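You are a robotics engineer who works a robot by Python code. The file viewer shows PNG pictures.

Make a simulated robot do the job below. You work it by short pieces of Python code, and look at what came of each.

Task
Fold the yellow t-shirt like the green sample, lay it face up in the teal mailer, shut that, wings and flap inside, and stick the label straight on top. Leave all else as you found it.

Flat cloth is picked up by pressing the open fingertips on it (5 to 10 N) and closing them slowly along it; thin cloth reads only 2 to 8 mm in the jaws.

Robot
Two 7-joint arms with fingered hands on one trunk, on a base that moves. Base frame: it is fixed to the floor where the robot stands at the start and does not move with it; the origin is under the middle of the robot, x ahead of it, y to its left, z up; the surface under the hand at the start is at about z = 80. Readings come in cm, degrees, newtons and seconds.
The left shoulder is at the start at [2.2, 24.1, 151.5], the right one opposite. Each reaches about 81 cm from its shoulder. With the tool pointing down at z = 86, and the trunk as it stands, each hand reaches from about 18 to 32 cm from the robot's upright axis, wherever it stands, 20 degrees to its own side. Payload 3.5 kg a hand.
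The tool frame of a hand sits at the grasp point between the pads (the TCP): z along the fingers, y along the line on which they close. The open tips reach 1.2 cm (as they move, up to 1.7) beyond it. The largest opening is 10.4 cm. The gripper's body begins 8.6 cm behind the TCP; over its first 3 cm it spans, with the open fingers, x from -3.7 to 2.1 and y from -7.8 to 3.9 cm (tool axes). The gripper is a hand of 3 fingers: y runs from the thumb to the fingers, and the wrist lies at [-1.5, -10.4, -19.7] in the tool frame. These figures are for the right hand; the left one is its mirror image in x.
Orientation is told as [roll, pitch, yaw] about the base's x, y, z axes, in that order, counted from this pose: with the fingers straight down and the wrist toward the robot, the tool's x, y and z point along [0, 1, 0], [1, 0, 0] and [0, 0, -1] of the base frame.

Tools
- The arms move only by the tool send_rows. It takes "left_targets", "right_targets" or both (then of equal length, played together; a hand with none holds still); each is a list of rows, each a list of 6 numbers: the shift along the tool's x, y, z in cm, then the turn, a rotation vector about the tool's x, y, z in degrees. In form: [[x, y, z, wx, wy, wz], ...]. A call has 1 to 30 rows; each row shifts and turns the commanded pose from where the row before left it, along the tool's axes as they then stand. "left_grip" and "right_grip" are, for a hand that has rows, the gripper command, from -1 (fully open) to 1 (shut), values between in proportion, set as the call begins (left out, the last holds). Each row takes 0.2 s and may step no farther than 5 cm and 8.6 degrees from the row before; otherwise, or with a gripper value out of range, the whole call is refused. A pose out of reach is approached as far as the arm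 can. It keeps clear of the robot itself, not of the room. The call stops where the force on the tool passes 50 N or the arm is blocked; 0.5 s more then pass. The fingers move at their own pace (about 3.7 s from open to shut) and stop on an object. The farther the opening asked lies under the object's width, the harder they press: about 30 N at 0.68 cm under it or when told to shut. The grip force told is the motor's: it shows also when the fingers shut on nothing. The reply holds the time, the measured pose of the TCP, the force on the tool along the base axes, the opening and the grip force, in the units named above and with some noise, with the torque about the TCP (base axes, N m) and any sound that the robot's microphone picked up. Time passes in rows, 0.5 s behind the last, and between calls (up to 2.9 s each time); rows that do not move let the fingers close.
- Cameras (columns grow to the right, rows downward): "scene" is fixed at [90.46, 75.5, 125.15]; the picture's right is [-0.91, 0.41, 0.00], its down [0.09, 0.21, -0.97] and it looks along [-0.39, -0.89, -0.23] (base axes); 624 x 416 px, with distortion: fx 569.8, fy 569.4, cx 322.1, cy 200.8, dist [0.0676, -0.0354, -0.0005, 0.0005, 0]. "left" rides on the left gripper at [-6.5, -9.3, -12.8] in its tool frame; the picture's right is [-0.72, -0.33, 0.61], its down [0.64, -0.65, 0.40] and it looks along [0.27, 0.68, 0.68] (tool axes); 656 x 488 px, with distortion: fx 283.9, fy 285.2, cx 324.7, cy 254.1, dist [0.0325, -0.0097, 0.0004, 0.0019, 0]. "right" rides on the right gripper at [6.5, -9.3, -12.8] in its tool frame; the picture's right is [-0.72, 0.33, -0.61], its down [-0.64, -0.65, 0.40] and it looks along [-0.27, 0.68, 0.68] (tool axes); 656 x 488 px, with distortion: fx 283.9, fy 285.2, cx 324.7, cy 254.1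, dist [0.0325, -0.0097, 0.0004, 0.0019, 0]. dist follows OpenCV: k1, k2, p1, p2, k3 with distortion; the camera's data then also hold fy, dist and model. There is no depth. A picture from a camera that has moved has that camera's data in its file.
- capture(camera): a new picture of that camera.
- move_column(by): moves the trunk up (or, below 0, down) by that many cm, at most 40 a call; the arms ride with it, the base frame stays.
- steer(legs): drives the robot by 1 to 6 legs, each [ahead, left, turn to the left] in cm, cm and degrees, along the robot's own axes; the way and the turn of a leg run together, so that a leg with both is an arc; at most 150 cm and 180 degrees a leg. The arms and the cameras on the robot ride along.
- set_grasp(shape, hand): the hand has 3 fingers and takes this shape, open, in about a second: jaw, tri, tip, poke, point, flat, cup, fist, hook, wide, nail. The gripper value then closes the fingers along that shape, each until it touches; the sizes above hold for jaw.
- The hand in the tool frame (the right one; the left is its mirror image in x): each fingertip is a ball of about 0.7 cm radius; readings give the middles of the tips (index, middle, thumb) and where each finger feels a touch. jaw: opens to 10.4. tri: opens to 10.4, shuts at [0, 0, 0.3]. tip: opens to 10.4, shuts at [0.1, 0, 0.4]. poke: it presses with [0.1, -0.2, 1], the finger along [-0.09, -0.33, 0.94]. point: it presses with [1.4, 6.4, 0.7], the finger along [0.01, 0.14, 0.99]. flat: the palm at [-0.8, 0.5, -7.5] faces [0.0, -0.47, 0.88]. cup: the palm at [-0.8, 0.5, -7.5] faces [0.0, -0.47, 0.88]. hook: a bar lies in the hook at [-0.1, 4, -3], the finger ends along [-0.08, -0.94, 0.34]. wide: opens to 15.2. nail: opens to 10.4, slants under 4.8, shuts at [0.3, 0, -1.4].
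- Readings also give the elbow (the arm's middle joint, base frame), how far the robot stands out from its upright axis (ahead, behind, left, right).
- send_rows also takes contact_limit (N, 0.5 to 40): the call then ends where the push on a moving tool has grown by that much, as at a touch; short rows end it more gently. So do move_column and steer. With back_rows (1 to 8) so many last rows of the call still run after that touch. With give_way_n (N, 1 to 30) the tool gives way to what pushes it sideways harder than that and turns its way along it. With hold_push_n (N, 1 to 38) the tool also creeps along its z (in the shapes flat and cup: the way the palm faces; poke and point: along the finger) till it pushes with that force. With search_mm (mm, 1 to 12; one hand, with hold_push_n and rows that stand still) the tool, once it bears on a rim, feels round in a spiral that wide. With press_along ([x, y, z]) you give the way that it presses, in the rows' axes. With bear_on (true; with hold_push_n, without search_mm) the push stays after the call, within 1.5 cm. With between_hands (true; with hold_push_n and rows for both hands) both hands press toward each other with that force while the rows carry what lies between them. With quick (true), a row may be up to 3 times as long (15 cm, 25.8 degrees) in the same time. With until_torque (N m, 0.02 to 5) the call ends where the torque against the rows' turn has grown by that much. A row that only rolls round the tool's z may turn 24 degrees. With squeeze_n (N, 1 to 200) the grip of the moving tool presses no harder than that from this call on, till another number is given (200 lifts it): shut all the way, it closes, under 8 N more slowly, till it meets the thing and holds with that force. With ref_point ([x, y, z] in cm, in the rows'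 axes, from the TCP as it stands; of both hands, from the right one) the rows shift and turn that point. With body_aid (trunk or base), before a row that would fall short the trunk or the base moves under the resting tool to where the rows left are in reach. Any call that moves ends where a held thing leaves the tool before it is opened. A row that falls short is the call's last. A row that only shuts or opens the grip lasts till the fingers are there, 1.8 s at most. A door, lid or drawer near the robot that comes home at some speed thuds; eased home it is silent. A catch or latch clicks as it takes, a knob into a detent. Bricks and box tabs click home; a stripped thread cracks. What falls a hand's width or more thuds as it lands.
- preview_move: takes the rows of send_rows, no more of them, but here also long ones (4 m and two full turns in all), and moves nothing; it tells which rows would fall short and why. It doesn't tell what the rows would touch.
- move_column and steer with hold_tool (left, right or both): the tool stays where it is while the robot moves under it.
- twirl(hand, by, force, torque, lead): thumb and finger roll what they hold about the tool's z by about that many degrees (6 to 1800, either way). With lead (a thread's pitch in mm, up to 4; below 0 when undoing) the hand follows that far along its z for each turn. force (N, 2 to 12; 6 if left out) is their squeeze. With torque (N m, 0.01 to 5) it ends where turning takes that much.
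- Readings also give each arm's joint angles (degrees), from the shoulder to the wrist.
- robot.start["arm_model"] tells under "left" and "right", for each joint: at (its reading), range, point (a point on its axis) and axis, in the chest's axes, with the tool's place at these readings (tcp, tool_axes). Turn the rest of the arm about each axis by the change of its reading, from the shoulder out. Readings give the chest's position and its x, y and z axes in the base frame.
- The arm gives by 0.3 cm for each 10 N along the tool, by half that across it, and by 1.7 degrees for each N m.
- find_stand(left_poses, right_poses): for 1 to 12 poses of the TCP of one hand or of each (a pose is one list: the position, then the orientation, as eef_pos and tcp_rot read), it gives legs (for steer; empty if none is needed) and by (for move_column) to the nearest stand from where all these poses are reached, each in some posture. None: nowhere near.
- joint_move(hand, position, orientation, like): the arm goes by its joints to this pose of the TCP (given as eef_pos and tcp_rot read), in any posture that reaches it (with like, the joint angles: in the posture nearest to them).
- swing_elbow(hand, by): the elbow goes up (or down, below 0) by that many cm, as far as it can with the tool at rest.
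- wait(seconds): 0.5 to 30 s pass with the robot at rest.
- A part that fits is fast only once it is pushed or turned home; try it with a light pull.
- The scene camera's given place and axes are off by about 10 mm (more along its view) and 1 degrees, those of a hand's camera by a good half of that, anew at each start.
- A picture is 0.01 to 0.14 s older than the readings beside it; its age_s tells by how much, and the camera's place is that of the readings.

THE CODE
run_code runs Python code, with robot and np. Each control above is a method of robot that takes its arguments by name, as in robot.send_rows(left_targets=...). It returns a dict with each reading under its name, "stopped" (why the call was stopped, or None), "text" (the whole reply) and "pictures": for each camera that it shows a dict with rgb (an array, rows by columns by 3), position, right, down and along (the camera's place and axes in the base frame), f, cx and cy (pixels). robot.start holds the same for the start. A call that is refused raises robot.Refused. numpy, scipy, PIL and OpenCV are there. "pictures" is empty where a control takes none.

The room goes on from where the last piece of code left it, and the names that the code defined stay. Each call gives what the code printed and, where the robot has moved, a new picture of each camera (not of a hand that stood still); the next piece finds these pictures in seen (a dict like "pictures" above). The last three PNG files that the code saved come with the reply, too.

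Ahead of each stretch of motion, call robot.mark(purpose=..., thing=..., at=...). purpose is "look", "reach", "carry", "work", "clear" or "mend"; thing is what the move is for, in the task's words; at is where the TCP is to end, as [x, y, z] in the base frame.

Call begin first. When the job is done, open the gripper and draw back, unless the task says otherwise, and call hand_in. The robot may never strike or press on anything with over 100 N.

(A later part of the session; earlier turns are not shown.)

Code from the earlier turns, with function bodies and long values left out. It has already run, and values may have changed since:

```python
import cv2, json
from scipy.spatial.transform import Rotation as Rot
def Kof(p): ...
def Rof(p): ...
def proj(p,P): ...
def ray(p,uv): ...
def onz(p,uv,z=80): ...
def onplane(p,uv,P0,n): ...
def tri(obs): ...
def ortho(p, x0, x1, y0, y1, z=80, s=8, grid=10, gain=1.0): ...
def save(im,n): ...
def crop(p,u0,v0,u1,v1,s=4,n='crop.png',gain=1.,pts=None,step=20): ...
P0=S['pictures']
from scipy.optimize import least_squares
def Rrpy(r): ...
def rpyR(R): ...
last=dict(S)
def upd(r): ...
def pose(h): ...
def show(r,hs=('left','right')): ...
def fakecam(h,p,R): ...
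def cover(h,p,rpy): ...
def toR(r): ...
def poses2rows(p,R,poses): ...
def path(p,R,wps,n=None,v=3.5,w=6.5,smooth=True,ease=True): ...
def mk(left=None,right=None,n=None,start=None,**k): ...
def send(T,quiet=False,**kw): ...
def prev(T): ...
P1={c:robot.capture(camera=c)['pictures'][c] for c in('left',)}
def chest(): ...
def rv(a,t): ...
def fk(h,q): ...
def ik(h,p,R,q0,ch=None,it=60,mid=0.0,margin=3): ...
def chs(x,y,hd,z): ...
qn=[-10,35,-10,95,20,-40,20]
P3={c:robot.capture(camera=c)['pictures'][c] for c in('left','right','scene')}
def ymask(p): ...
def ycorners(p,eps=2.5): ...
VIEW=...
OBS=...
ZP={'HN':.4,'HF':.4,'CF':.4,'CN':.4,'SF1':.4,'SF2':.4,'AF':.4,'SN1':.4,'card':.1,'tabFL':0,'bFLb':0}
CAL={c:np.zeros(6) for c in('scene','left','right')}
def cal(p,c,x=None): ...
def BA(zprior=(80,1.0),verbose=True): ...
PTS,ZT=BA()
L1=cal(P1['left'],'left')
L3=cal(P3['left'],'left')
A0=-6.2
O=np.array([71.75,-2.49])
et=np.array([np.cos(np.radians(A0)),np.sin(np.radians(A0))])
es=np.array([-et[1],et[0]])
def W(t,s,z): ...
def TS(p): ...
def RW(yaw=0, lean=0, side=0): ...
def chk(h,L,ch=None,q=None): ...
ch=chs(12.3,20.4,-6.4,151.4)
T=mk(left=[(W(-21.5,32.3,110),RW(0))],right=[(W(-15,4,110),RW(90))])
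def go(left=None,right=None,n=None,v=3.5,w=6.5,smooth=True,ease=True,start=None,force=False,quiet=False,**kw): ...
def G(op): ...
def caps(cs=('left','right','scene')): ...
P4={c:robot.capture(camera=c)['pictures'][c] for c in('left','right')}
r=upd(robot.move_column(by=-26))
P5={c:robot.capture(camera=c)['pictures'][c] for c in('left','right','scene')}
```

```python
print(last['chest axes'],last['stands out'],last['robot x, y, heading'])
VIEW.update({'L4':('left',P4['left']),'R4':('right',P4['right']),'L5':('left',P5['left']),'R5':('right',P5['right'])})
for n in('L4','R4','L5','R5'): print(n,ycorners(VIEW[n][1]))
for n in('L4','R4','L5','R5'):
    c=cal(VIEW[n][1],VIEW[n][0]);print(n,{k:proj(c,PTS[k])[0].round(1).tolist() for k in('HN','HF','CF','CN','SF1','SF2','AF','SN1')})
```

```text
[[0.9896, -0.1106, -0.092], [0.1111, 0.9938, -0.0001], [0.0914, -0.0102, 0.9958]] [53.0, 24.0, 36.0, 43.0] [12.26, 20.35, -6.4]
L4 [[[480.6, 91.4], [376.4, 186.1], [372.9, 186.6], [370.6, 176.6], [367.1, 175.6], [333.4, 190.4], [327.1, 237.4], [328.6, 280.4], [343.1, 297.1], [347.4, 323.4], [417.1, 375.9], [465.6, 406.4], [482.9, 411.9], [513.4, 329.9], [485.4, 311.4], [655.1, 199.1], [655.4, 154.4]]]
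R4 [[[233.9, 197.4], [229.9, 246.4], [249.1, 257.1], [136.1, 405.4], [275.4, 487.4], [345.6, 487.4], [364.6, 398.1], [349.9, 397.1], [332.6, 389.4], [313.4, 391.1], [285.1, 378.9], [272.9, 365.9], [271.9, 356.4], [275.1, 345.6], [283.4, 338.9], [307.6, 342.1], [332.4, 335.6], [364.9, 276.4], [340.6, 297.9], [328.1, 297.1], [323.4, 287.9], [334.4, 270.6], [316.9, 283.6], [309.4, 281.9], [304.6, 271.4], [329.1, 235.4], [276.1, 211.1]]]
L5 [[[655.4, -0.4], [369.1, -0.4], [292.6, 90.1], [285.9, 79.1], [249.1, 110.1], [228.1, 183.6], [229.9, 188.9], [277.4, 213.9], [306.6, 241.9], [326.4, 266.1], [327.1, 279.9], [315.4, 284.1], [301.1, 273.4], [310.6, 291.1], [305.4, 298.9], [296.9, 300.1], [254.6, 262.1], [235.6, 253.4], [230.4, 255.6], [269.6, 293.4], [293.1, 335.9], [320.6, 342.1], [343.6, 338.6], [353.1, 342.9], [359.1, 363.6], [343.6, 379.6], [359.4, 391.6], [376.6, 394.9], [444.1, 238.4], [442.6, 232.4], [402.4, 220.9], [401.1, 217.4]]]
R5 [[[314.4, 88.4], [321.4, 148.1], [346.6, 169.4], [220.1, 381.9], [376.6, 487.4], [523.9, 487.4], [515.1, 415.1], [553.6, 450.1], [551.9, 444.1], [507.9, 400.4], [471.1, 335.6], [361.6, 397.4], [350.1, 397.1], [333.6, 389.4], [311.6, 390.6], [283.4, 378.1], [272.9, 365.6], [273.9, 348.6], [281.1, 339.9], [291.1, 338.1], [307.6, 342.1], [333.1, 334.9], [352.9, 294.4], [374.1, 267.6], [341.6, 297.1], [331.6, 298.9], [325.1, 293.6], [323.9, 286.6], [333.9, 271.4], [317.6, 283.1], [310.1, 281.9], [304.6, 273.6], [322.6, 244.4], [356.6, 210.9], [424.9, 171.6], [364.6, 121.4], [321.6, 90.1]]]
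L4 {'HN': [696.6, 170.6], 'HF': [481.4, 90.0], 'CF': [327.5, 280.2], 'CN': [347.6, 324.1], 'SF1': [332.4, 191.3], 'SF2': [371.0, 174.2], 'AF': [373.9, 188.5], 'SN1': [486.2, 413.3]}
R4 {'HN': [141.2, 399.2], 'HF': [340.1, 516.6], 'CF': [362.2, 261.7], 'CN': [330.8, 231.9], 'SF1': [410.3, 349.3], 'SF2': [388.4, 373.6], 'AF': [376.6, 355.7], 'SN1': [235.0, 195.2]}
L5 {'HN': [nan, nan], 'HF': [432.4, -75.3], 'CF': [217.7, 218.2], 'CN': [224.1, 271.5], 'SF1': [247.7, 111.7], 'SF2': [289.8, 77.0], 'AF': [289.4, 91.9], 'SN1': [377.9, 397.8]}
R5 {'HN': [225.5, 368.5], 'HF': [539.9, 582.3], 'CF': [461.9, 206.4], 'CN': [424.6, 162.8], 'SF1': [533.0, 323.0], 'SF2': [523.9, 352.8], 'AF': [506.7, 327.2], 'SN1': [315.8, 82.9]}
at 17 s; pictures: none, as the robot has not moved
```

```python
OBS['HN'].update({'R4':(135.5,406),'R5':(219.5,382.5)})
OBS['HF'].update({'L4':(481,90.5)})
OBS['CN'].update({'L4':(347.5,324)})
OBS['SF1'].update({'L4':(332.5,190.5),'L5':(248.5,110.5)});OBS['SF2'].update({'L4':(370.8,174.8),'L5':(289.5,77.5)});OBS['AF'].update({'L4':(373.5,188.5),'L5':(289.5,93)})
OBS['SN1'].update({'L4':(484.5,413),'L5':(377.5,396.5),'R4':(233,196.5),'R5':(314,86.5)})
OBS['SN2']={'L1':(421,267.5),'L4':(515,327.5),'L5':(446,233.5),'R4':(229.5,248),'R5':(321,149)};ZP['SN2']=.4
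OBS['AN']={'L1':(409.5,253),'L4':(485,312),'L5':(400.5,219),'R4':(250,255.5),'R5':(347,168.5)};ZP['AN']=.4
PTS,ZT=BA()
for k in('HN','HF','CF','CN','SF1','SF2','AF','SN1','SN2','AN'): print(k,TS(PTS[k]).round(2))
def orthoT(p,t0,t1,s0,s1,z,sc=10,grid=5,gain=1.3):
    H=int((t1-t0)*sc);Wd=int((s1-s0)*sc)
    TT,SS=np.meshgrid(t1-(np.arange(H)+.5)/sc,s1-(np.arange(Wd)+.5)/sc,indexing='ij')
    XY=O+TT[...,None]*et+SS[...,None]*es
    uv=proj(p,np.concatenate([XY,np.full((H,Wd,1),z)],-1).reshape(-1,3))
    uv=np.nan_to_num(uv,nan=-100).astype(np.float32).reshape(H,Wd,2)
    im=np.clip(cv2.remap(p['rgb'],uv[...,0],uv[...,1],cv2.INTER_CUBIC).astype(float)*gain,0,255).astype(np.uint8);ov=im.copy()
    xs=np.arange(np.ceil(t0/grid)*grid,t1,grid);ys=np.arange(np.ceil(s0/grid)*grid,s1,grid)
    for x in xs: cv2.line(ov,(0,int((t1-x)*sc)),(Wd,int((t1-x)*sc)),(255,255,255),1)
    for y in ys: cv2.line(ov,(int((s1-y)*sc),0),(int((s1-y)*sc),H),(255,255,255),1)
    im=cv2.addWeighted(ov,.25,im,.75,0)
    for x in xs: cv2.putText(im,f'{x:g}',(2,int((t1-x)*sc)-2),0,.42,(255,60,60),1)
    for y in ys: cv2.putText(im,f'{y:g}',(int((s1-y)*sc)+2,12),0,.42,(255,60,60),1)
    return im
def tips(h):
    p,R=pose(h);return p+np.array(last[h+'_fingertips'])@R.T
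print(TS(tips('left')).round(1),TS(tips('right')).round(1))
a=crop(cal(P5['left'],'left'),220,180,480,430,2,None,pts=tips('left'));b=crop(cal(P5['right'],'right'),180,180,440,430,2,None,pts=tips('right'))
save(np.hstack([a,b]),'c1.png')
save(orthoT(cal(P4['left'],'left'),-35,35,-10,55,ZT+.4,12),'o1.png')
```

```text
{'scene': array([ 0.04,  0.06, -0.67, -0.64, -0.13, -0.93]), 'left': array([ 0.12, -0.1 ,  0.36,  0.27, -0.2 , -0.06]), 'right': array([ 0.7 ,  0.03,  0.5 ,  0.02, -0.37,  0.37])} table z 80.2
HN [55.73 -1.09 80.45] {'S': 0.9, 'R0': 0.6, 'L0': 0.6, 'L1': 0.9, 'R2': 0.4, 'R4': 0.2, 'R5': 0.2}
HF [88.47 -4.69 80.64] {'S': 0.2, 'R0': 0.1, 'L0': 0.8, 'L1': 0.8, 'R2': 0.4, 'L4': 0.5}
CF [82.48 41.32 80.61] {'L1': 0.3, 'L3': 0.2}
CN [71.54 42.55 80.61] {'L1': 1.0, 'L3': 0.3, 'L4': 0.4}
SF1 [101.99  27.71  80.59] {'L1': 0.7, 'L3': 1.4, 'L4': 0.5, 'L5': 1.2}
SF2 [95.4  19.2  80.66] {'L1': 0.4, 'L3': 0.0, 'L4': 0.7, 'L5': 0.3}
AF [91.47 21.2  80.61] {'L1': 0.5, 'L3': 0.2, 'L4': 0.2, 'L5': 0.2}
SN1 [49.83 33.51 80.61] {'L1': 1.0, 'L3': 0.5, 'L4': 0.6, 'L5': 0.1, 'R4': 0.7, 'R5': 0.9}
card [100.4   50.58  80.32] {'L1': 0.4, 'L3': 0.2}
tabFL [112.67  73.46  80.19] {'L1': 0.7, 'L3': 0.4}
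bFLb [ 43.85 -16.63  80.43] {'S': 0.5, 'R0': 0.8, 'L0': 0.9, 'R2': 0.4}
bFLt [ 43.82 -16.39  86.13] {'S': 0.5, 'R0': 0.7, 'L0': 0.1, 'R2': 0.7}
bBLt [ 70.81 -19.67  86.46] {'S': 1.0, 'R0': 0.4, 'L0': 0.6, 'R2': 0.5}
bFRt [ 40.98 -44.19  86.2 ] {'S': 0.7, 'R0': 0.4, 'R2': 0.4}
lidR [ 68.61 -45.88 113.27] {'R0': 0.1, 'R2': 0.1}
SN2 [54.57 23.84 80.59] {'L1': 0.4, 'L4': 0.5, 'L5': 0.2, 'R4': 0.6, 'R5': 1.0}
AN [58.24 24.9  80.44] {'L1': 0.3, 'L4': 0.8, 'L5': 0.5, 'R4': 0.4, 'R5': 0.8}
HN [-16.08  -0.34  80.45]
HF [16.86 -0.38 80.64]
CF [ 5.93 44.71 80.61]
CN [-5.07 44.76 80.61]
SF1 [26.8  33.29 80.59]
SF2 [21.17 24.11 80.66]
AF [17.05 25.68 80.61]
SN1 [-25.68  33.42  80.61]
SN2 [-19.93  24.32  80.59]
AN [-16.39  25.77  80.44]
[[-18.8  31.6  84.2]
 [-18.9  33.3  84.2]
 [-24.4  32.2  84.4]] [[-15.6   6.7  84.2]
 [-13.9   6.7  84.2]
 [-14.9   1.2  84.3]]
at 17 s; pictures: c1.png, o1.png
```

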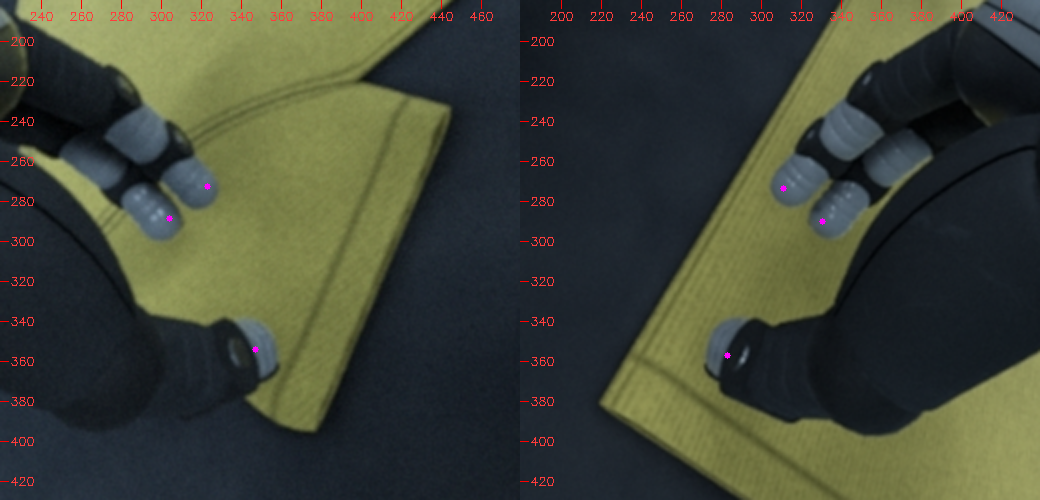

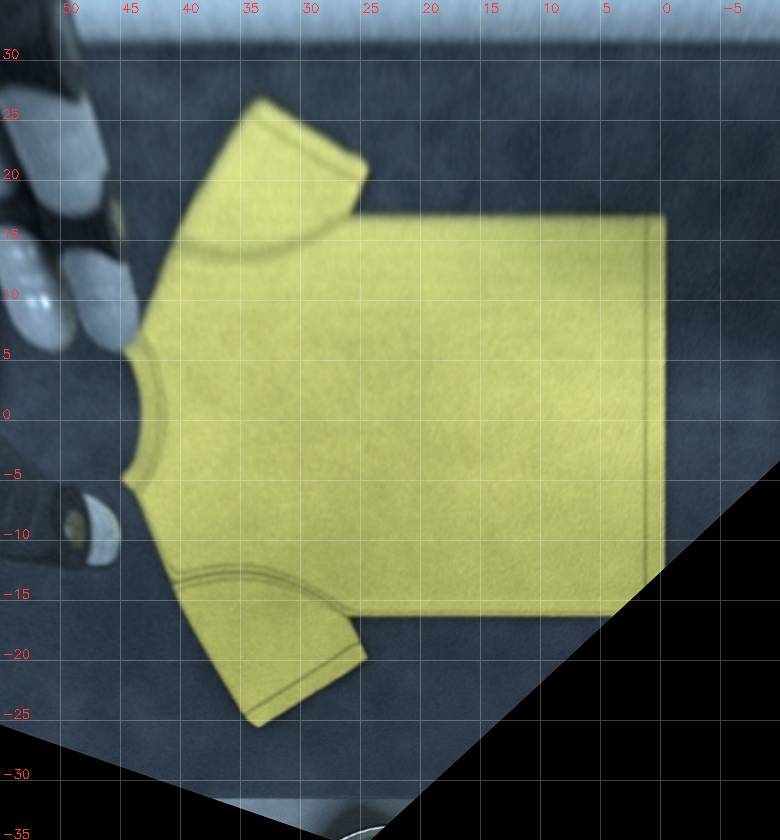

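```python
Z=[[0.]*6]
r=go(left=[(W(-21.0,32.6,81.9),RW(0))],right=[(W(-14.6,3.7,81.9),RW(90))],n=4)
r=send({'left_targets':Z*8,'right_targets':Z*8},hold_push_n=7);print(r['text'])
```

```text
t 17.8 stopped None
  left [54.38, 32.19, 81.8] [-0.2, -0.1, -6.4] F [0.7, -0.1, 0.8] op 3.99 gf 0.1 q [0.4, 12.3, -21.4, 117.8, -5.6, -74.6, 25.5] elb [20.8, 49.1, 95.4]
  right [57.6, 2.85, 81.79] [-0.1, -0.1, 83.7] F [1.1, -3.5, 1.8] op 4.09 gf 0.1 q [40.1, 23.8, -40.6, 75.3, 72.1, -74.3, -66.3] elb [31.4, -16.5, 103.2]
  > left joints allow a turn about the tool's z of: [240.0, -30.0]
  > right joints allow a turn about the tool's z of: [130.0, -70.0]
t 19.9 stopped None
  left [54.43, 32.16, 81.35] [-0.1, -0.2, -6.4] F [-1.2, 0.7, 8.2] op 3.81 gf 0.1 q [0.4, 12.1, -21.5, 116.7, -5.9, -73.7, 25.6] elb [20.8, 49.0, 95.4]
  right [57.6, 2.84, 81.34] [-0.2, -0.1, 83.7] F [0.9, -3.1, 7.3] op 3.92 gf 0.1 q [39.9, 23.5, -40.7, 74.3, 71.9, -73.7, -67.1] elb [31.4, -16.3, 103.1]
  > left_mean force: [0.03, 0.1, 5.24]
  > right_mean force: [1.17, -2.91, 4.38]
  > left joints allow a turn about the tool's z of: [230.0, -30.0]
  > right joints allow a turn about the tool's z of: [120.0, -70.0]
time: 19.9
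left_eef_pos: [54.43, 32.16, 81.35]
left_tcp_rot: [-0.1, -0.2, -6.4]
left_wrist_force: [-1.2, 0.7, 8.2]
left_mean force: [0.03, 0.1, 5.24]
left_torque: [-0.04, -0.04, 0.01]
left_opening: 3.81
left_finger_force: 0.1
left_shape: jaw
left_fingertips: [[-0.61, 2.72, 0.43], [1.11, 2.7, 0.4], [-0.01, -2.82, 0.23]]
left_joint angles: [0.4, 12.1, -21.5, 116.7, -5.9, -73.7, 25.6]
left_elbow: [20.8, 49.0, 95.4]
right_eef_pos: [57.6, 2.84, 81.34]
right_tcp_rot: [-0.2, -0.1, 83.7]
right_wrist_force: [0.9, -3.1, 7.3]
right_mean force: [1.17, -2.91, 4.38]
right_torque: [0.18, 0.2, 0.0]
right_opening: 3.92
right_finger_force: 0.1
right_shape: jaw
right_fingertips: [[0.63, 2.7, 0.37], [-1.12, 2.71, 0.36], [-0.06, -2.8, 0.27]]
right_joint angles: [39.9, 23.5, -40.7, 74.3, 71.9, -73.7, -67.1]
right_elbow: [31.4, -16.3, 103.1]
left joints allow a turn about the tool's z of: [230.0, -30.0]
right joints allow a turn about the tool's z of: [120.0, -70.0]
trunk travel left (down, up): [-34.8, 40.6]
robot x, y, heading: [12.27, 20.35, -6.4]
stands out: [53.0, 24.0, 36.0, 42.0]
chest position: [15.29, 20.06, 125.43]
chest axes: [[0.9897, -0.1106, -0.091], [0.1111, 0.9938, 0.0], [0.0905, -0.0101, 0.9958]]
at 20 s; pictures: scene, right, left
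```

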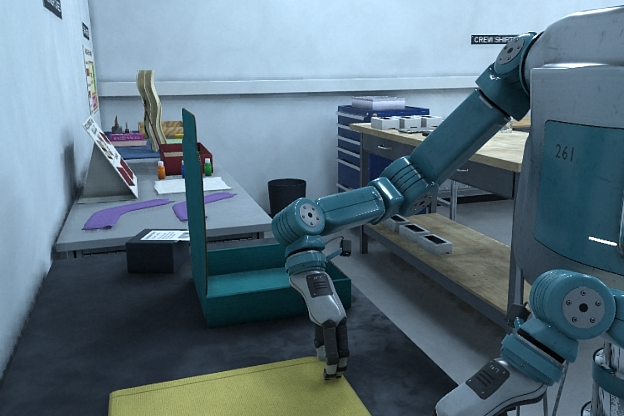

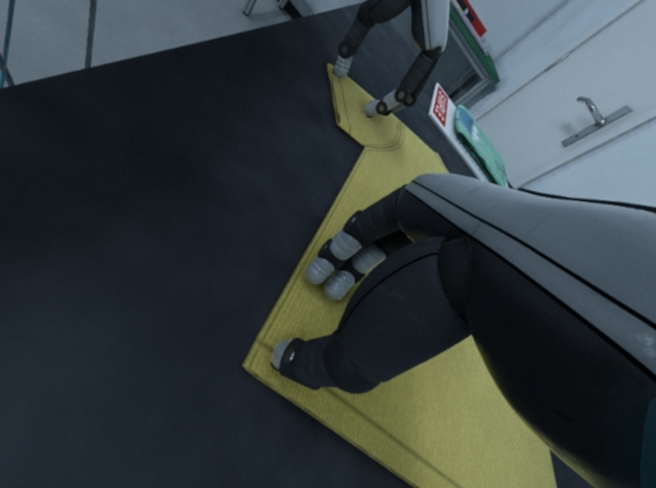

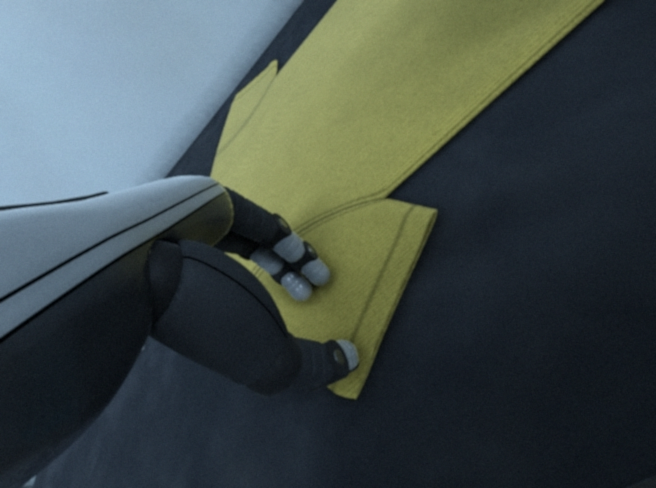

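```python
r=send({'left_targets':Z*10,'right_targets':Z*10},hold_push_n=7,left_grip=1,right_grip=1)
print({k:v for k,v in r.items() if 'finger' in k or 'touch' in k})
C=caps(('left','right'))
save(np.hstack([crop(C['left'],220,180,480,430,2,None,gain=1.3),crop(C['right'],180,180,440,430,2,None,gain=1.3)]),'c1.png')
```

```text
t 24.3 stopped None
  left [54.38, 32.14, 81.36] [-0.2, 0.1, -6.4] F [0.3, -1.9, 5.9] op 0.0 gf 30.3 q [0.4, 12.1, -21.4, 116.8, -5.6, -74.0, 25.5] elb [20.8, 49.0, 95.4]
  right [57.66, 2.9, 81.34] [-0.2, -0.4, 83.7] F [0.8, -1.2, 7.3] op 0.0 gf 30.3 q [40.0, 23.4, -40.6, 74.2, 72.2, -73.7, -67.3] elb [31.4, -16.3, 103.1]
  > left_mean force: [-0.2, -0.79, 6.91]
  > right_mean force: [1.22, -1.42, 6.89]
  > left joints allow a turn about the tool's z of: [230.0, -30.0]
  > right joints allow a turn about the tool's z of: [120.0, -70.0]
{'left_finger_force': 30.3, 'left_fingertips': [[-0.73, 0.27, 0.4], [1.03, 0.08, 0.32], [0.02, -0.91, 0.43]], 'right_finger_force': 30.3, 'right_fingertips': [[0.54, 0.52, 0.46], [-0.97, 0.51, 0.29], [-0.01, -0.96, 0.35]]}
at 24 s; pictures: scene, right, left, c1.png
```

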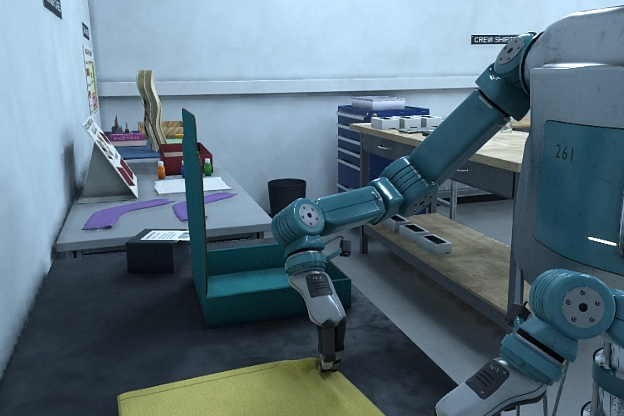

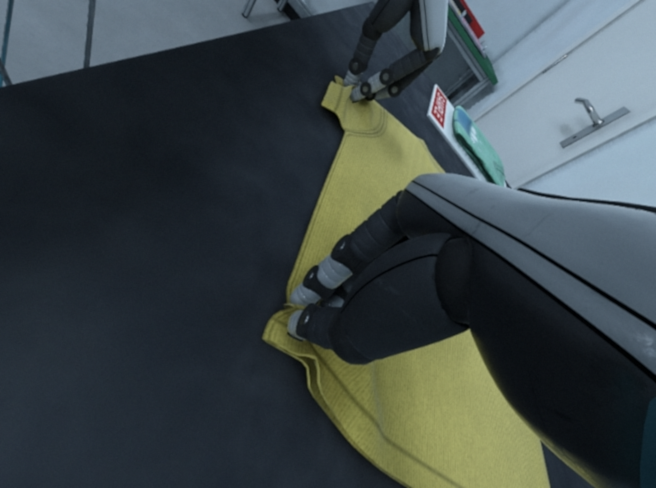

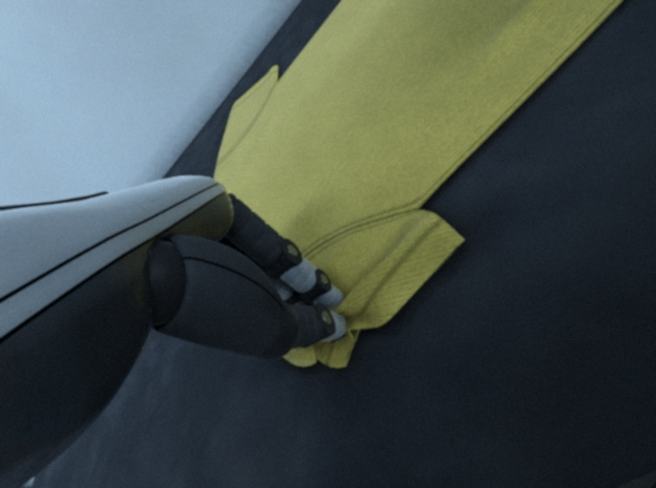

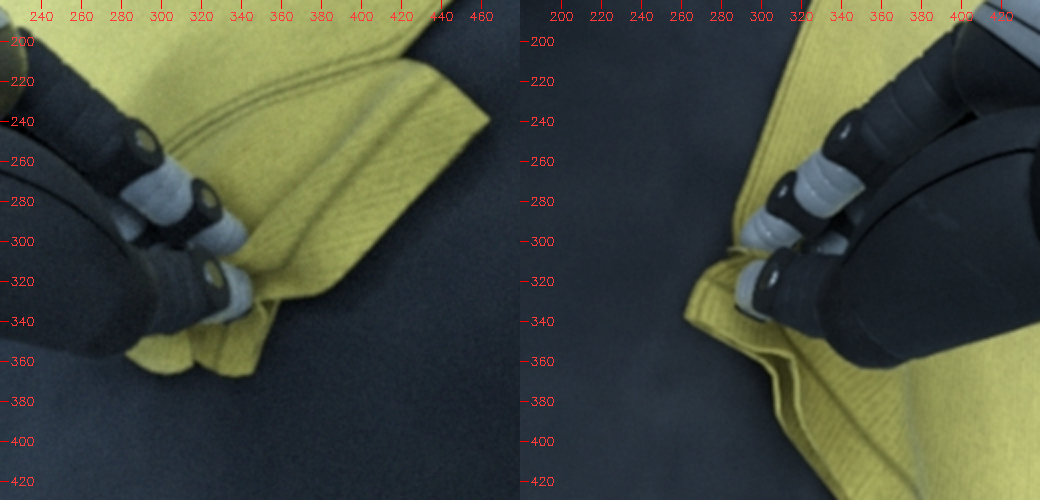

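```python
def TSz(p,uv,z=None): return TS(onz(p,uv,ZT+.4 if z is None else z))[:,:2].round(1).tolist()
C=caps()
print('HF',TSz(C['scene'],[(118,394)]),'SF1,SF2,AF',TSz(C['left'],[(235,97),(276,64),(278,79)]))
robot.mark(purpose='work',thing='yellow t-shirt: draw it nearer and fold the near side',at=list(W(-30.5,32.6,86)))
r=go(left=[(W(-22.5,32.6,83.3),RW(0)),(W(-30.5,32.6,86),RW(0))],right=[(W(-16.3,3.7,82.6),RW(90)),(W(-25.0,3.7,83.6),RW(90))],v=1.4)
C=caps()
save(np.hstack([orthoT(C['left'],-38,25,-10,55,ZT+.4,9),orthoT(C['right'],-38,25,-10,55,ZT+.4,9)]),'o1.png')
print(ycorners(C['scene']),ycorners(C['left']))
```

```text
HF [[15.7, 0.5]] SF1,SF2,AF [[25.5, 33.1], [19.2, 24.7], [14.3, 25.9]]
t 26.4 stopped None
  left [44.93, 33.22, 85.74] [0.3, 0.1, -5.9] F [0.5, -0.8, 0.2] op 0.0 gf 29.7 q [-15.1, 14.7, -23.9, 138.8, -13.1, -81.6, 27.2] elb [13.0, 51.1, 96.7]
  right [47.19, 3.85, 83.4] [-0.2, 0.1, 83.7] F [1.6, -2.3, 1.7] op 0.0 gf 30.2 q [25.1, 35.5, -39.7, 105.7, 68.0, -72.7, -51.2] elb [23.6, -21.2, 101.9]
  > left joints allow a turn about the tool's z of: [310.0, -30.0]
  > right joints allow a turn about the tool's z of: [110.0, -170.0]
[[[517.9, 414.6], [514.6, 404.4], [497.4, 398.1], [486.4, 406.4], [405.9, 353.1], [382.1, 348.9], [379.1, 341.4], [382.6, 337.4], [376.6, 335.9], [323.1, 351.1], [195.9, 378.6], [205.9, 415.4]], [[159.9, 122.1], [163.6, 137.6], [181.9, 137.4], [180.4, 122.4]]] [[[655.4, -0.4], [390.4, -0.4], [307.9, 98.1], [304.6, 86.4], [301.1, 85.6], [261.1, 117.1], [247.4, 166.1], [243.1, 202.6], [278.4, 234.9], [290.6, 241.6], [303.1, 257.6], [321.6, 270.6], [340.1, 290.6], [344.1, 301.9], [334.9, 309.9], [348.4, 320.1], [343.9, 338.1], [305.9, 347.6], [312.1, 367.9], [317.1, 371.6], [326.1, 370.9], [336.4, 364.1], [350.9, 363.1], [364.6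, 357.1], [368.1, 352.6], [363.9, 335.6], [366.4, 329.9], [382.4, 329.6], [467.9, 258.6], [469.9, 252.9], [435.1, 215.4], [655.4, 21.6]]]
at 27 s; pictures: scene, right, left, o1.png
```

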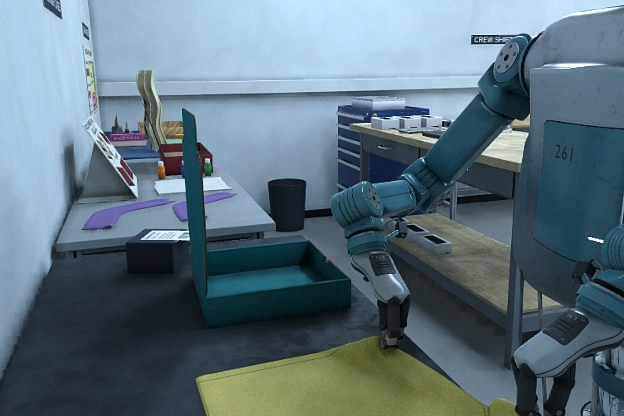

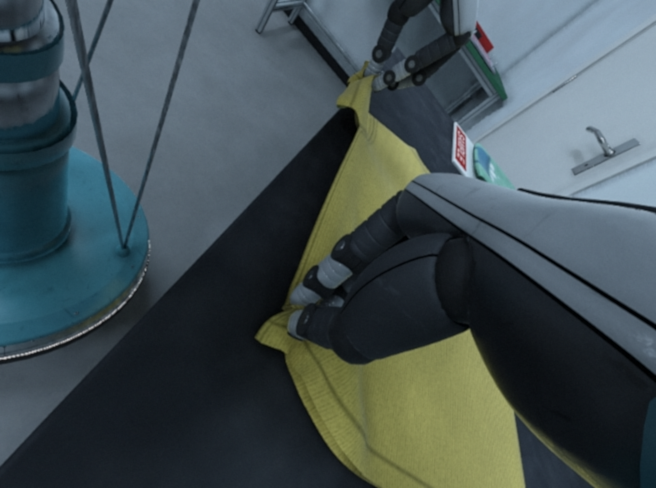

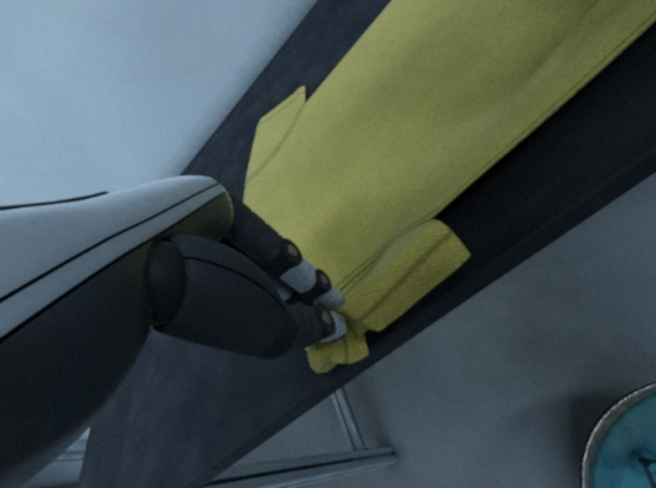

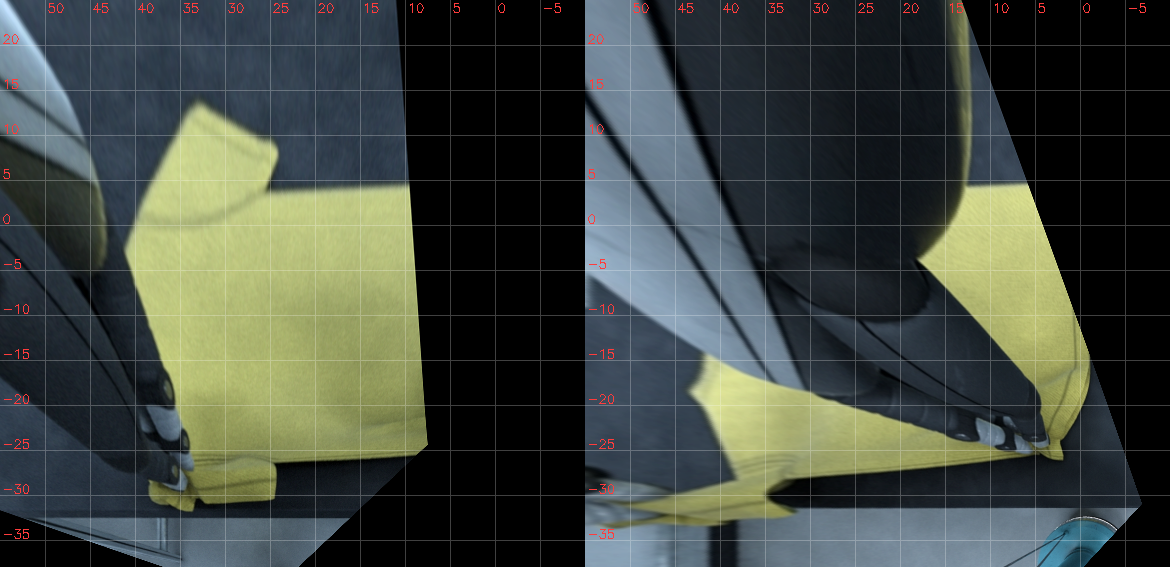

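```python
print('HF',TSz(C['scene'],[(195,378)]),'SF1,SF2,AF',TSz(C['left'],[(260,118),(304,85),(306,100)]))
robot.mark(purpose='work',thing='yellow t-shirt: fold the near side',at=list(W(-12.3,32.6,83.8)))
r=go(left=[(W(-26.3,32.6,89.6),RW(0,3)),(W(-21,32.6,90.7),RW(0,10)),(W(-15.3,32.6,87.8),RW(0,20)),(W(-12.3,32.6,84.0),RW(0,28))],
     right=[(W(-23.4,3.7,85.4),RW(90,5)),(W(-21,3.7,86.3),RW(90,13)),(W(-18,3.7,85.4),RW(90,21)),(W(-16.2,3.7,83.6),RW(90,28))],n=18)
C=caps()
save(np.hstack([orthoT(C['left'],-32,20,-8,50,ZT+1,10),orthoT(C['right'],-32,20,-8,50,ZT+1,10)]),'o1.png')
crop(C['scene'],180,290,560,416,3,'c1.png',gain=1.3)
```

```text
HF [[5.0, -0.1]] SF1,SF2,AF [[13.6, 32.9], [8.1, 24.1], [3.9, 25.3]]
t 30.8 stopped None
  left [63.01, 31.22, 83.95] [0.1, 27.8, -6.4] F [-0.6, -0.3, -0.6] op 0.0 gf 29.8 q [39.4, 12.4, -29.7, 79.4, 22.3, -95.9, 25.9] elb [39.3, 46.7, 102.0]
  right [56.09, 2.93, 83.53] [28.1, 0.2, 84.0] F [-1.1, -0.4, 1.3] op 0.0 gf 30.4 q [56.4, 11.1, -43.4, 37.1, 82.0, -93.9, -68.8] elb [38.8, -10.7, 108.0]
  > left joints allow a turn about the tool's z of: [70.0, -80.0]
  > right joints allow a turn about the tool's z of: [180.0, 0.0]
at 31 s; pictures: scene, right, left, o1.png, c1.png
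```

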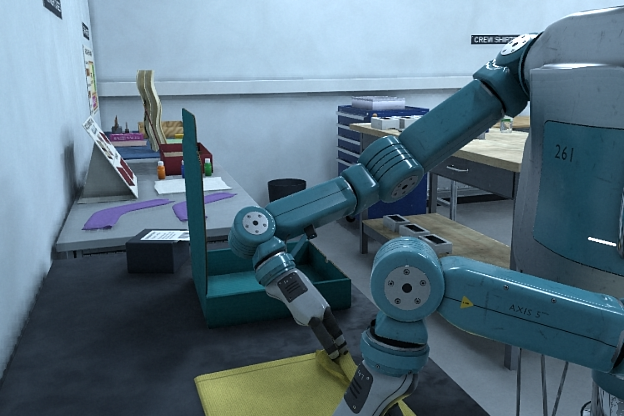

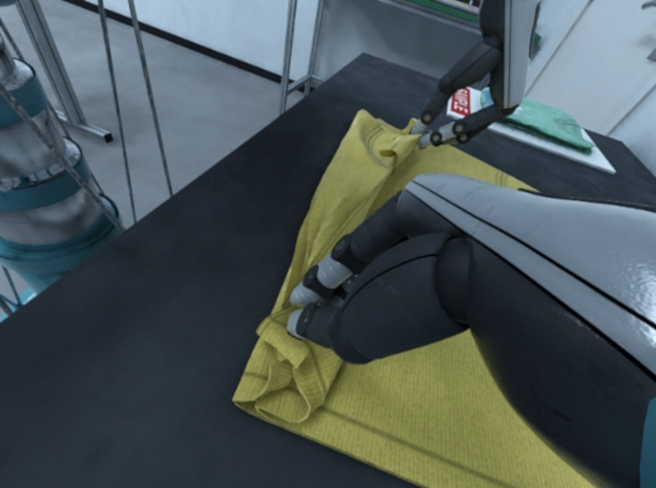

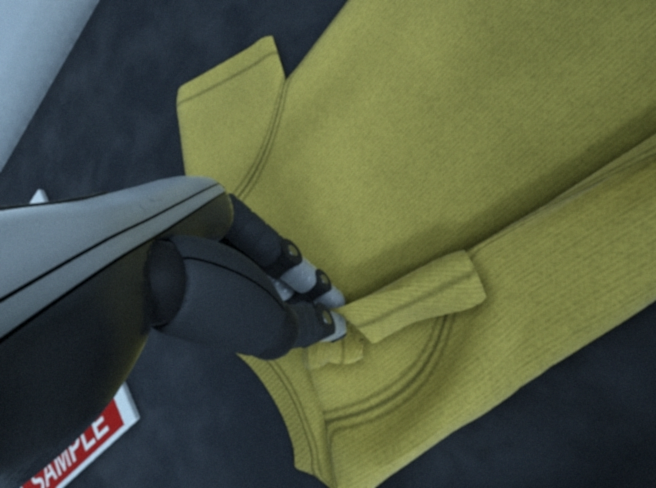

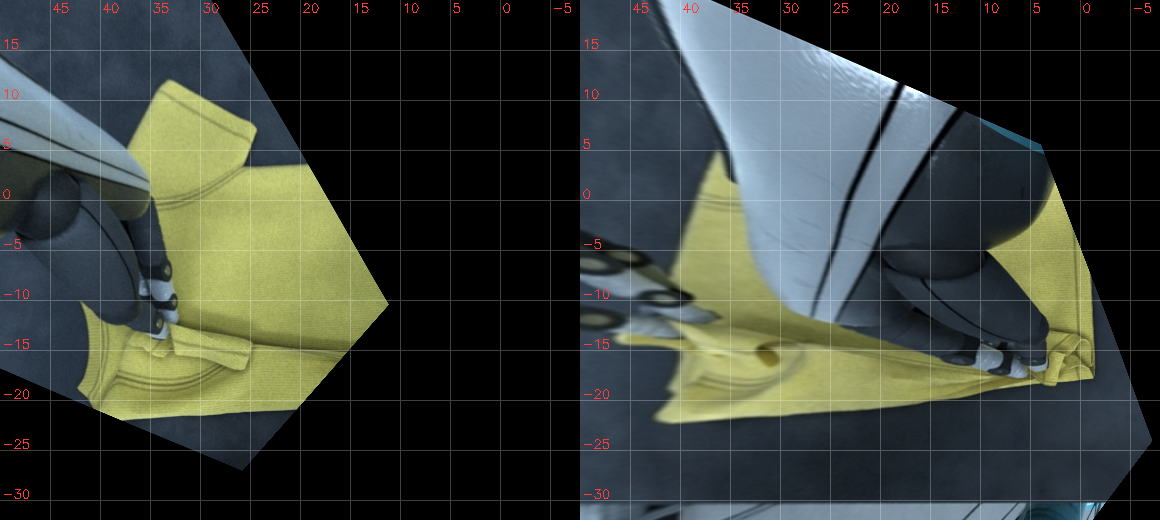

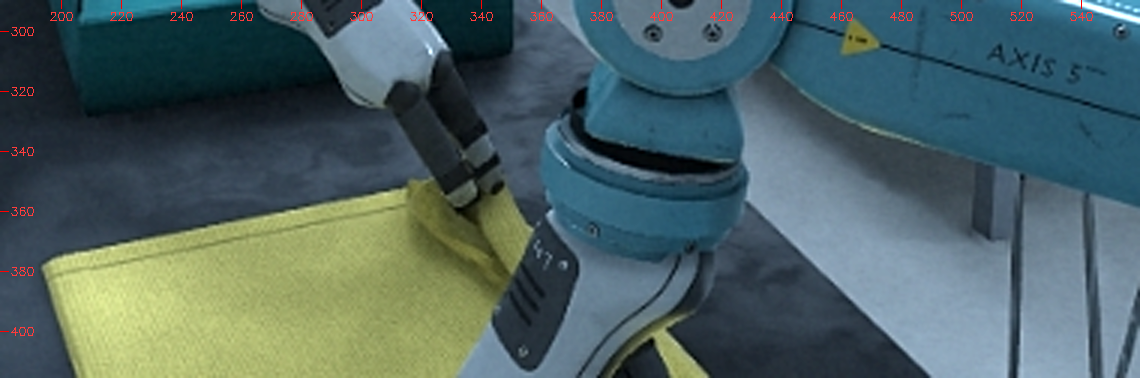

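```python
crop(C['right'],200,220,400,450,5,'c1.png',gain=1.5)
crop(C['right'],270,80,470,280,5,'c2.png',gain=1.5)
crop(C['left'],240,220,560,488,4,'c3.png',gain=1.4)
print(TSz(C['right'],[(232,401),(262,320),(290,262),(305,215),(330,165),(358,112)],ZT+.8))
```

```text
[[-17.8, -1.3], [-18.6, 3.4], [-19.1, 8.6], [-20.1, 14.3], [-21.0, 23.8], [-22.3, 41.0]]
at 31 s; pictures: c1.png, c2.png, c3.png
```

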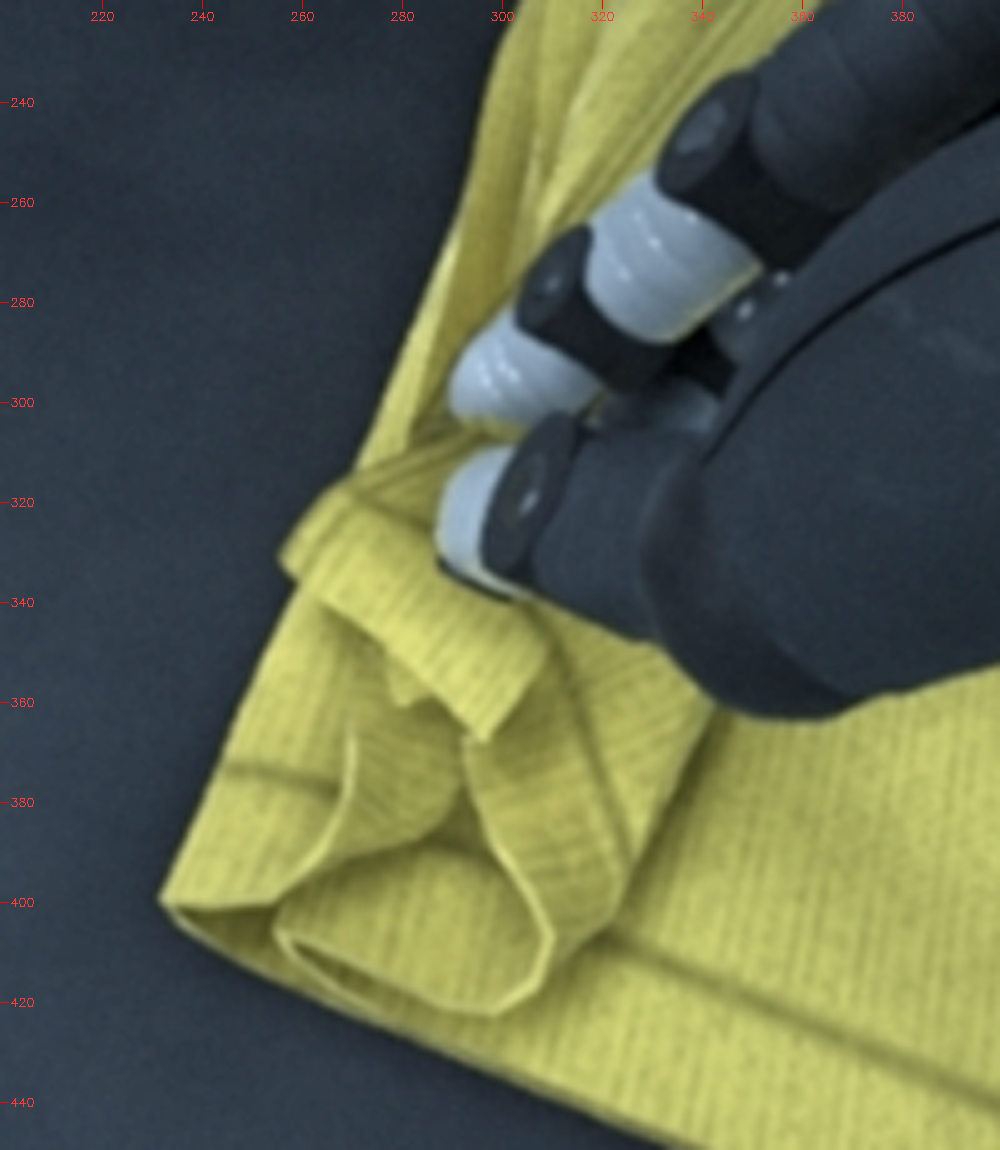

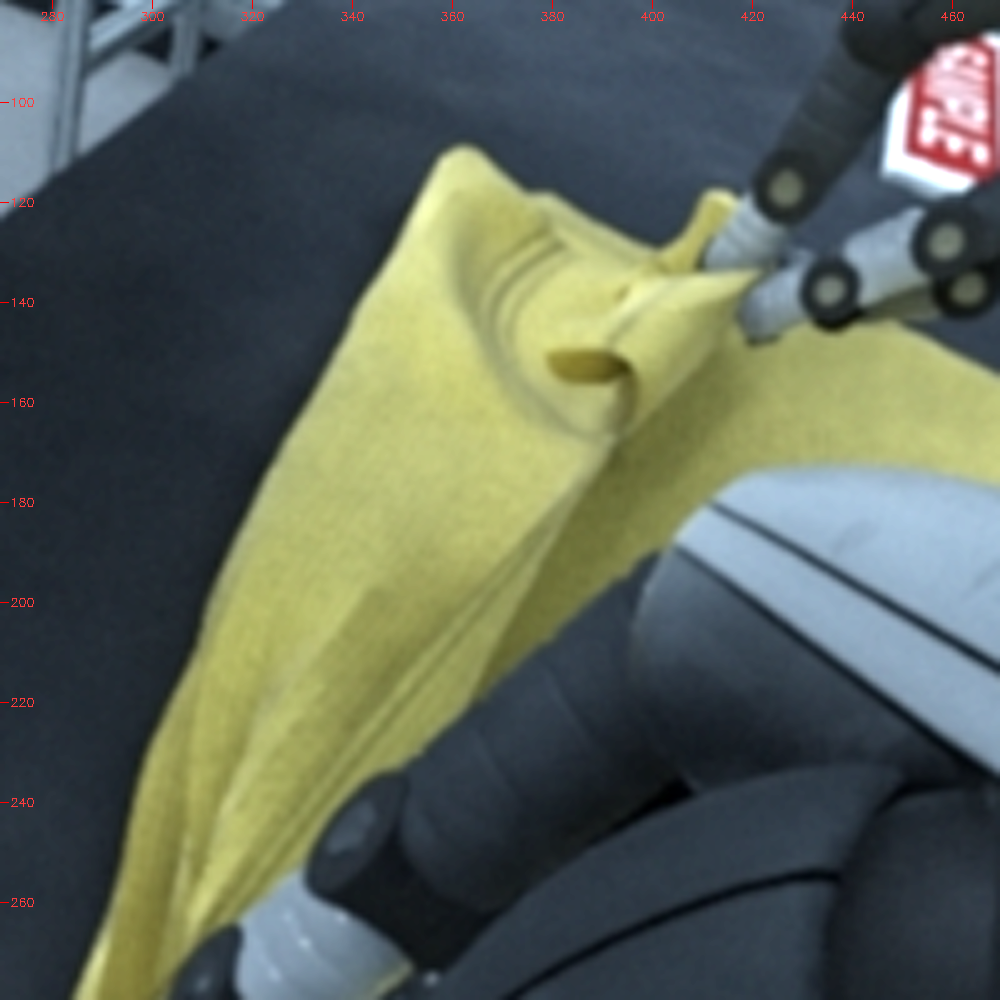

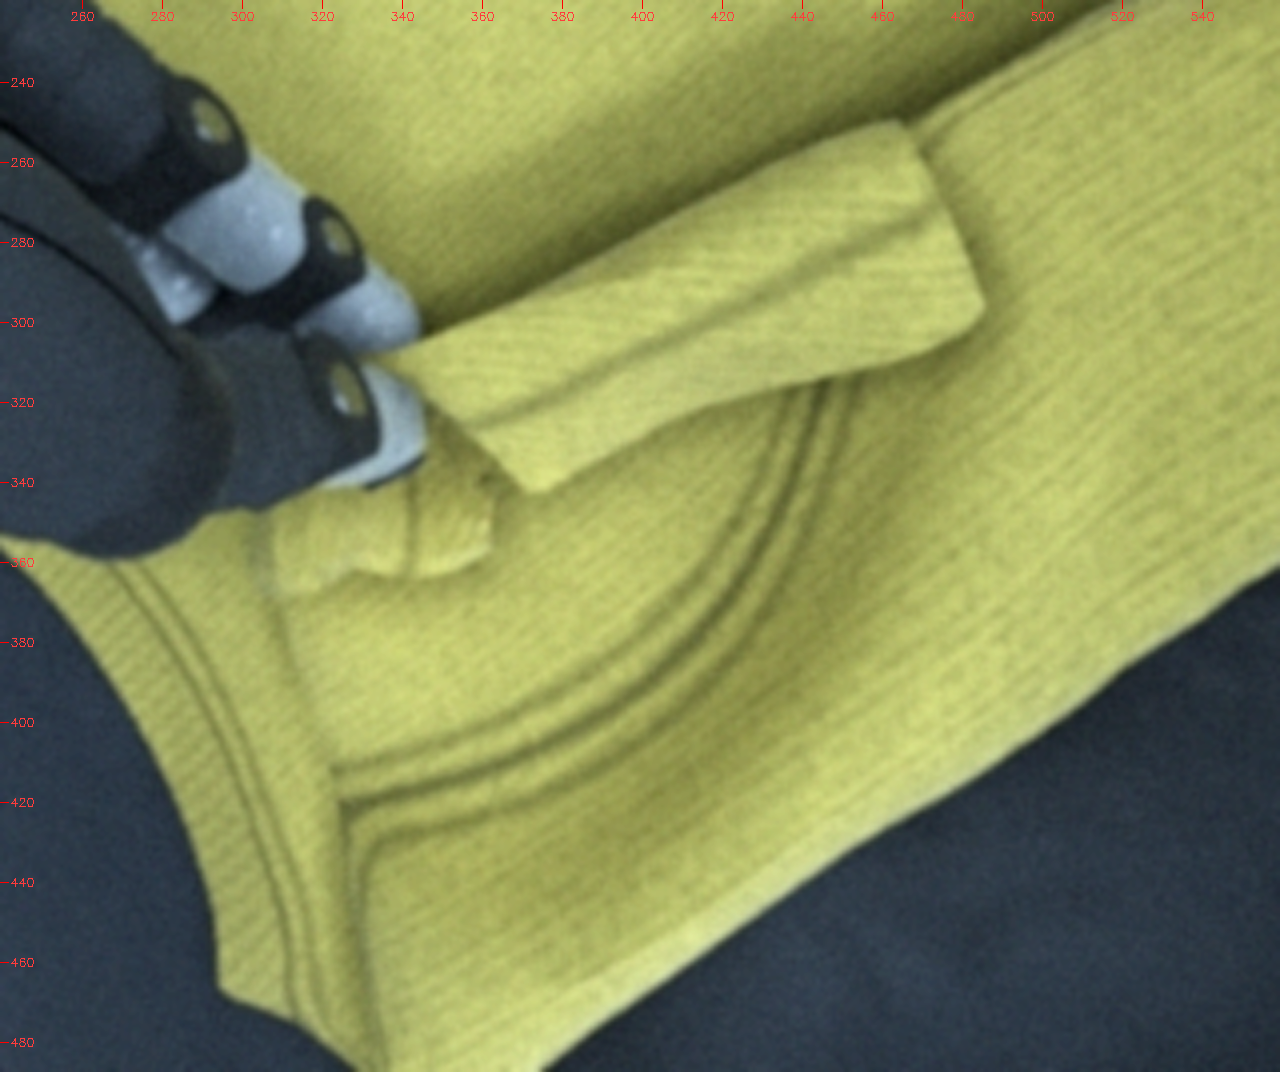

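```python
robot.mark(purpose='mend',thing='yellow t-shirt: near fold at the hem',at=list(W(-18.3,3.0,84.4)))
r=go(left=[(W(-11.8,32.6,84.0),RW(0,24)),(W(-10.5,32.6,84.3),RW(0,18))],
     right=[(W(-19.5,3.2,85.0),RW(90,28)),(W(-22.3,3.0,84.6),RW(90,28))],n=8,left_grip=G(4))
C=caps()
print(TSz(C['right'],[(232,401)],ZT+.8))
save(np.hstack([orthoT(C['left'],-32,20,-8,50,ZT+1,10),orthoT(C['right'],-32,20,-8,50,ZT+1,10)]),'o1.png')
crop(C['right'],200,220,440,480,4,'c1.png',gain=1.5)
```

```text
t 33.0 stopped None
  left [64.89, 31.09, 84.27] [-0.2, 18.4, -6.2] F [-0.2, -0.2, -0.5] op 3.92 gf 0.1 q [36.5, 14.1, -29.8, 84.9, 18.4, -89.2, 27.5] elb [38.1, 47.7, 101.2]
  right [49.88, 2.9, 84.55] [28.1, 0.3, 83.9] F [-0.5, -1.1, 1.1] op 0.0 gf 30.4 q [42.5, 22.7, -40.8, 70.1, 83.6, -94.3, -53.3] elb [32.5, -16.0, 103.8]
  > left joints allow a turn about the tool's z of: [90.0, -90.0]
  > right joints allow a turn about the tool's z of: [210.0, -40.0]
[[-24.1, -1.8]]
at 34 s; pictures: scene, right, left, o1.png, c1.png
```

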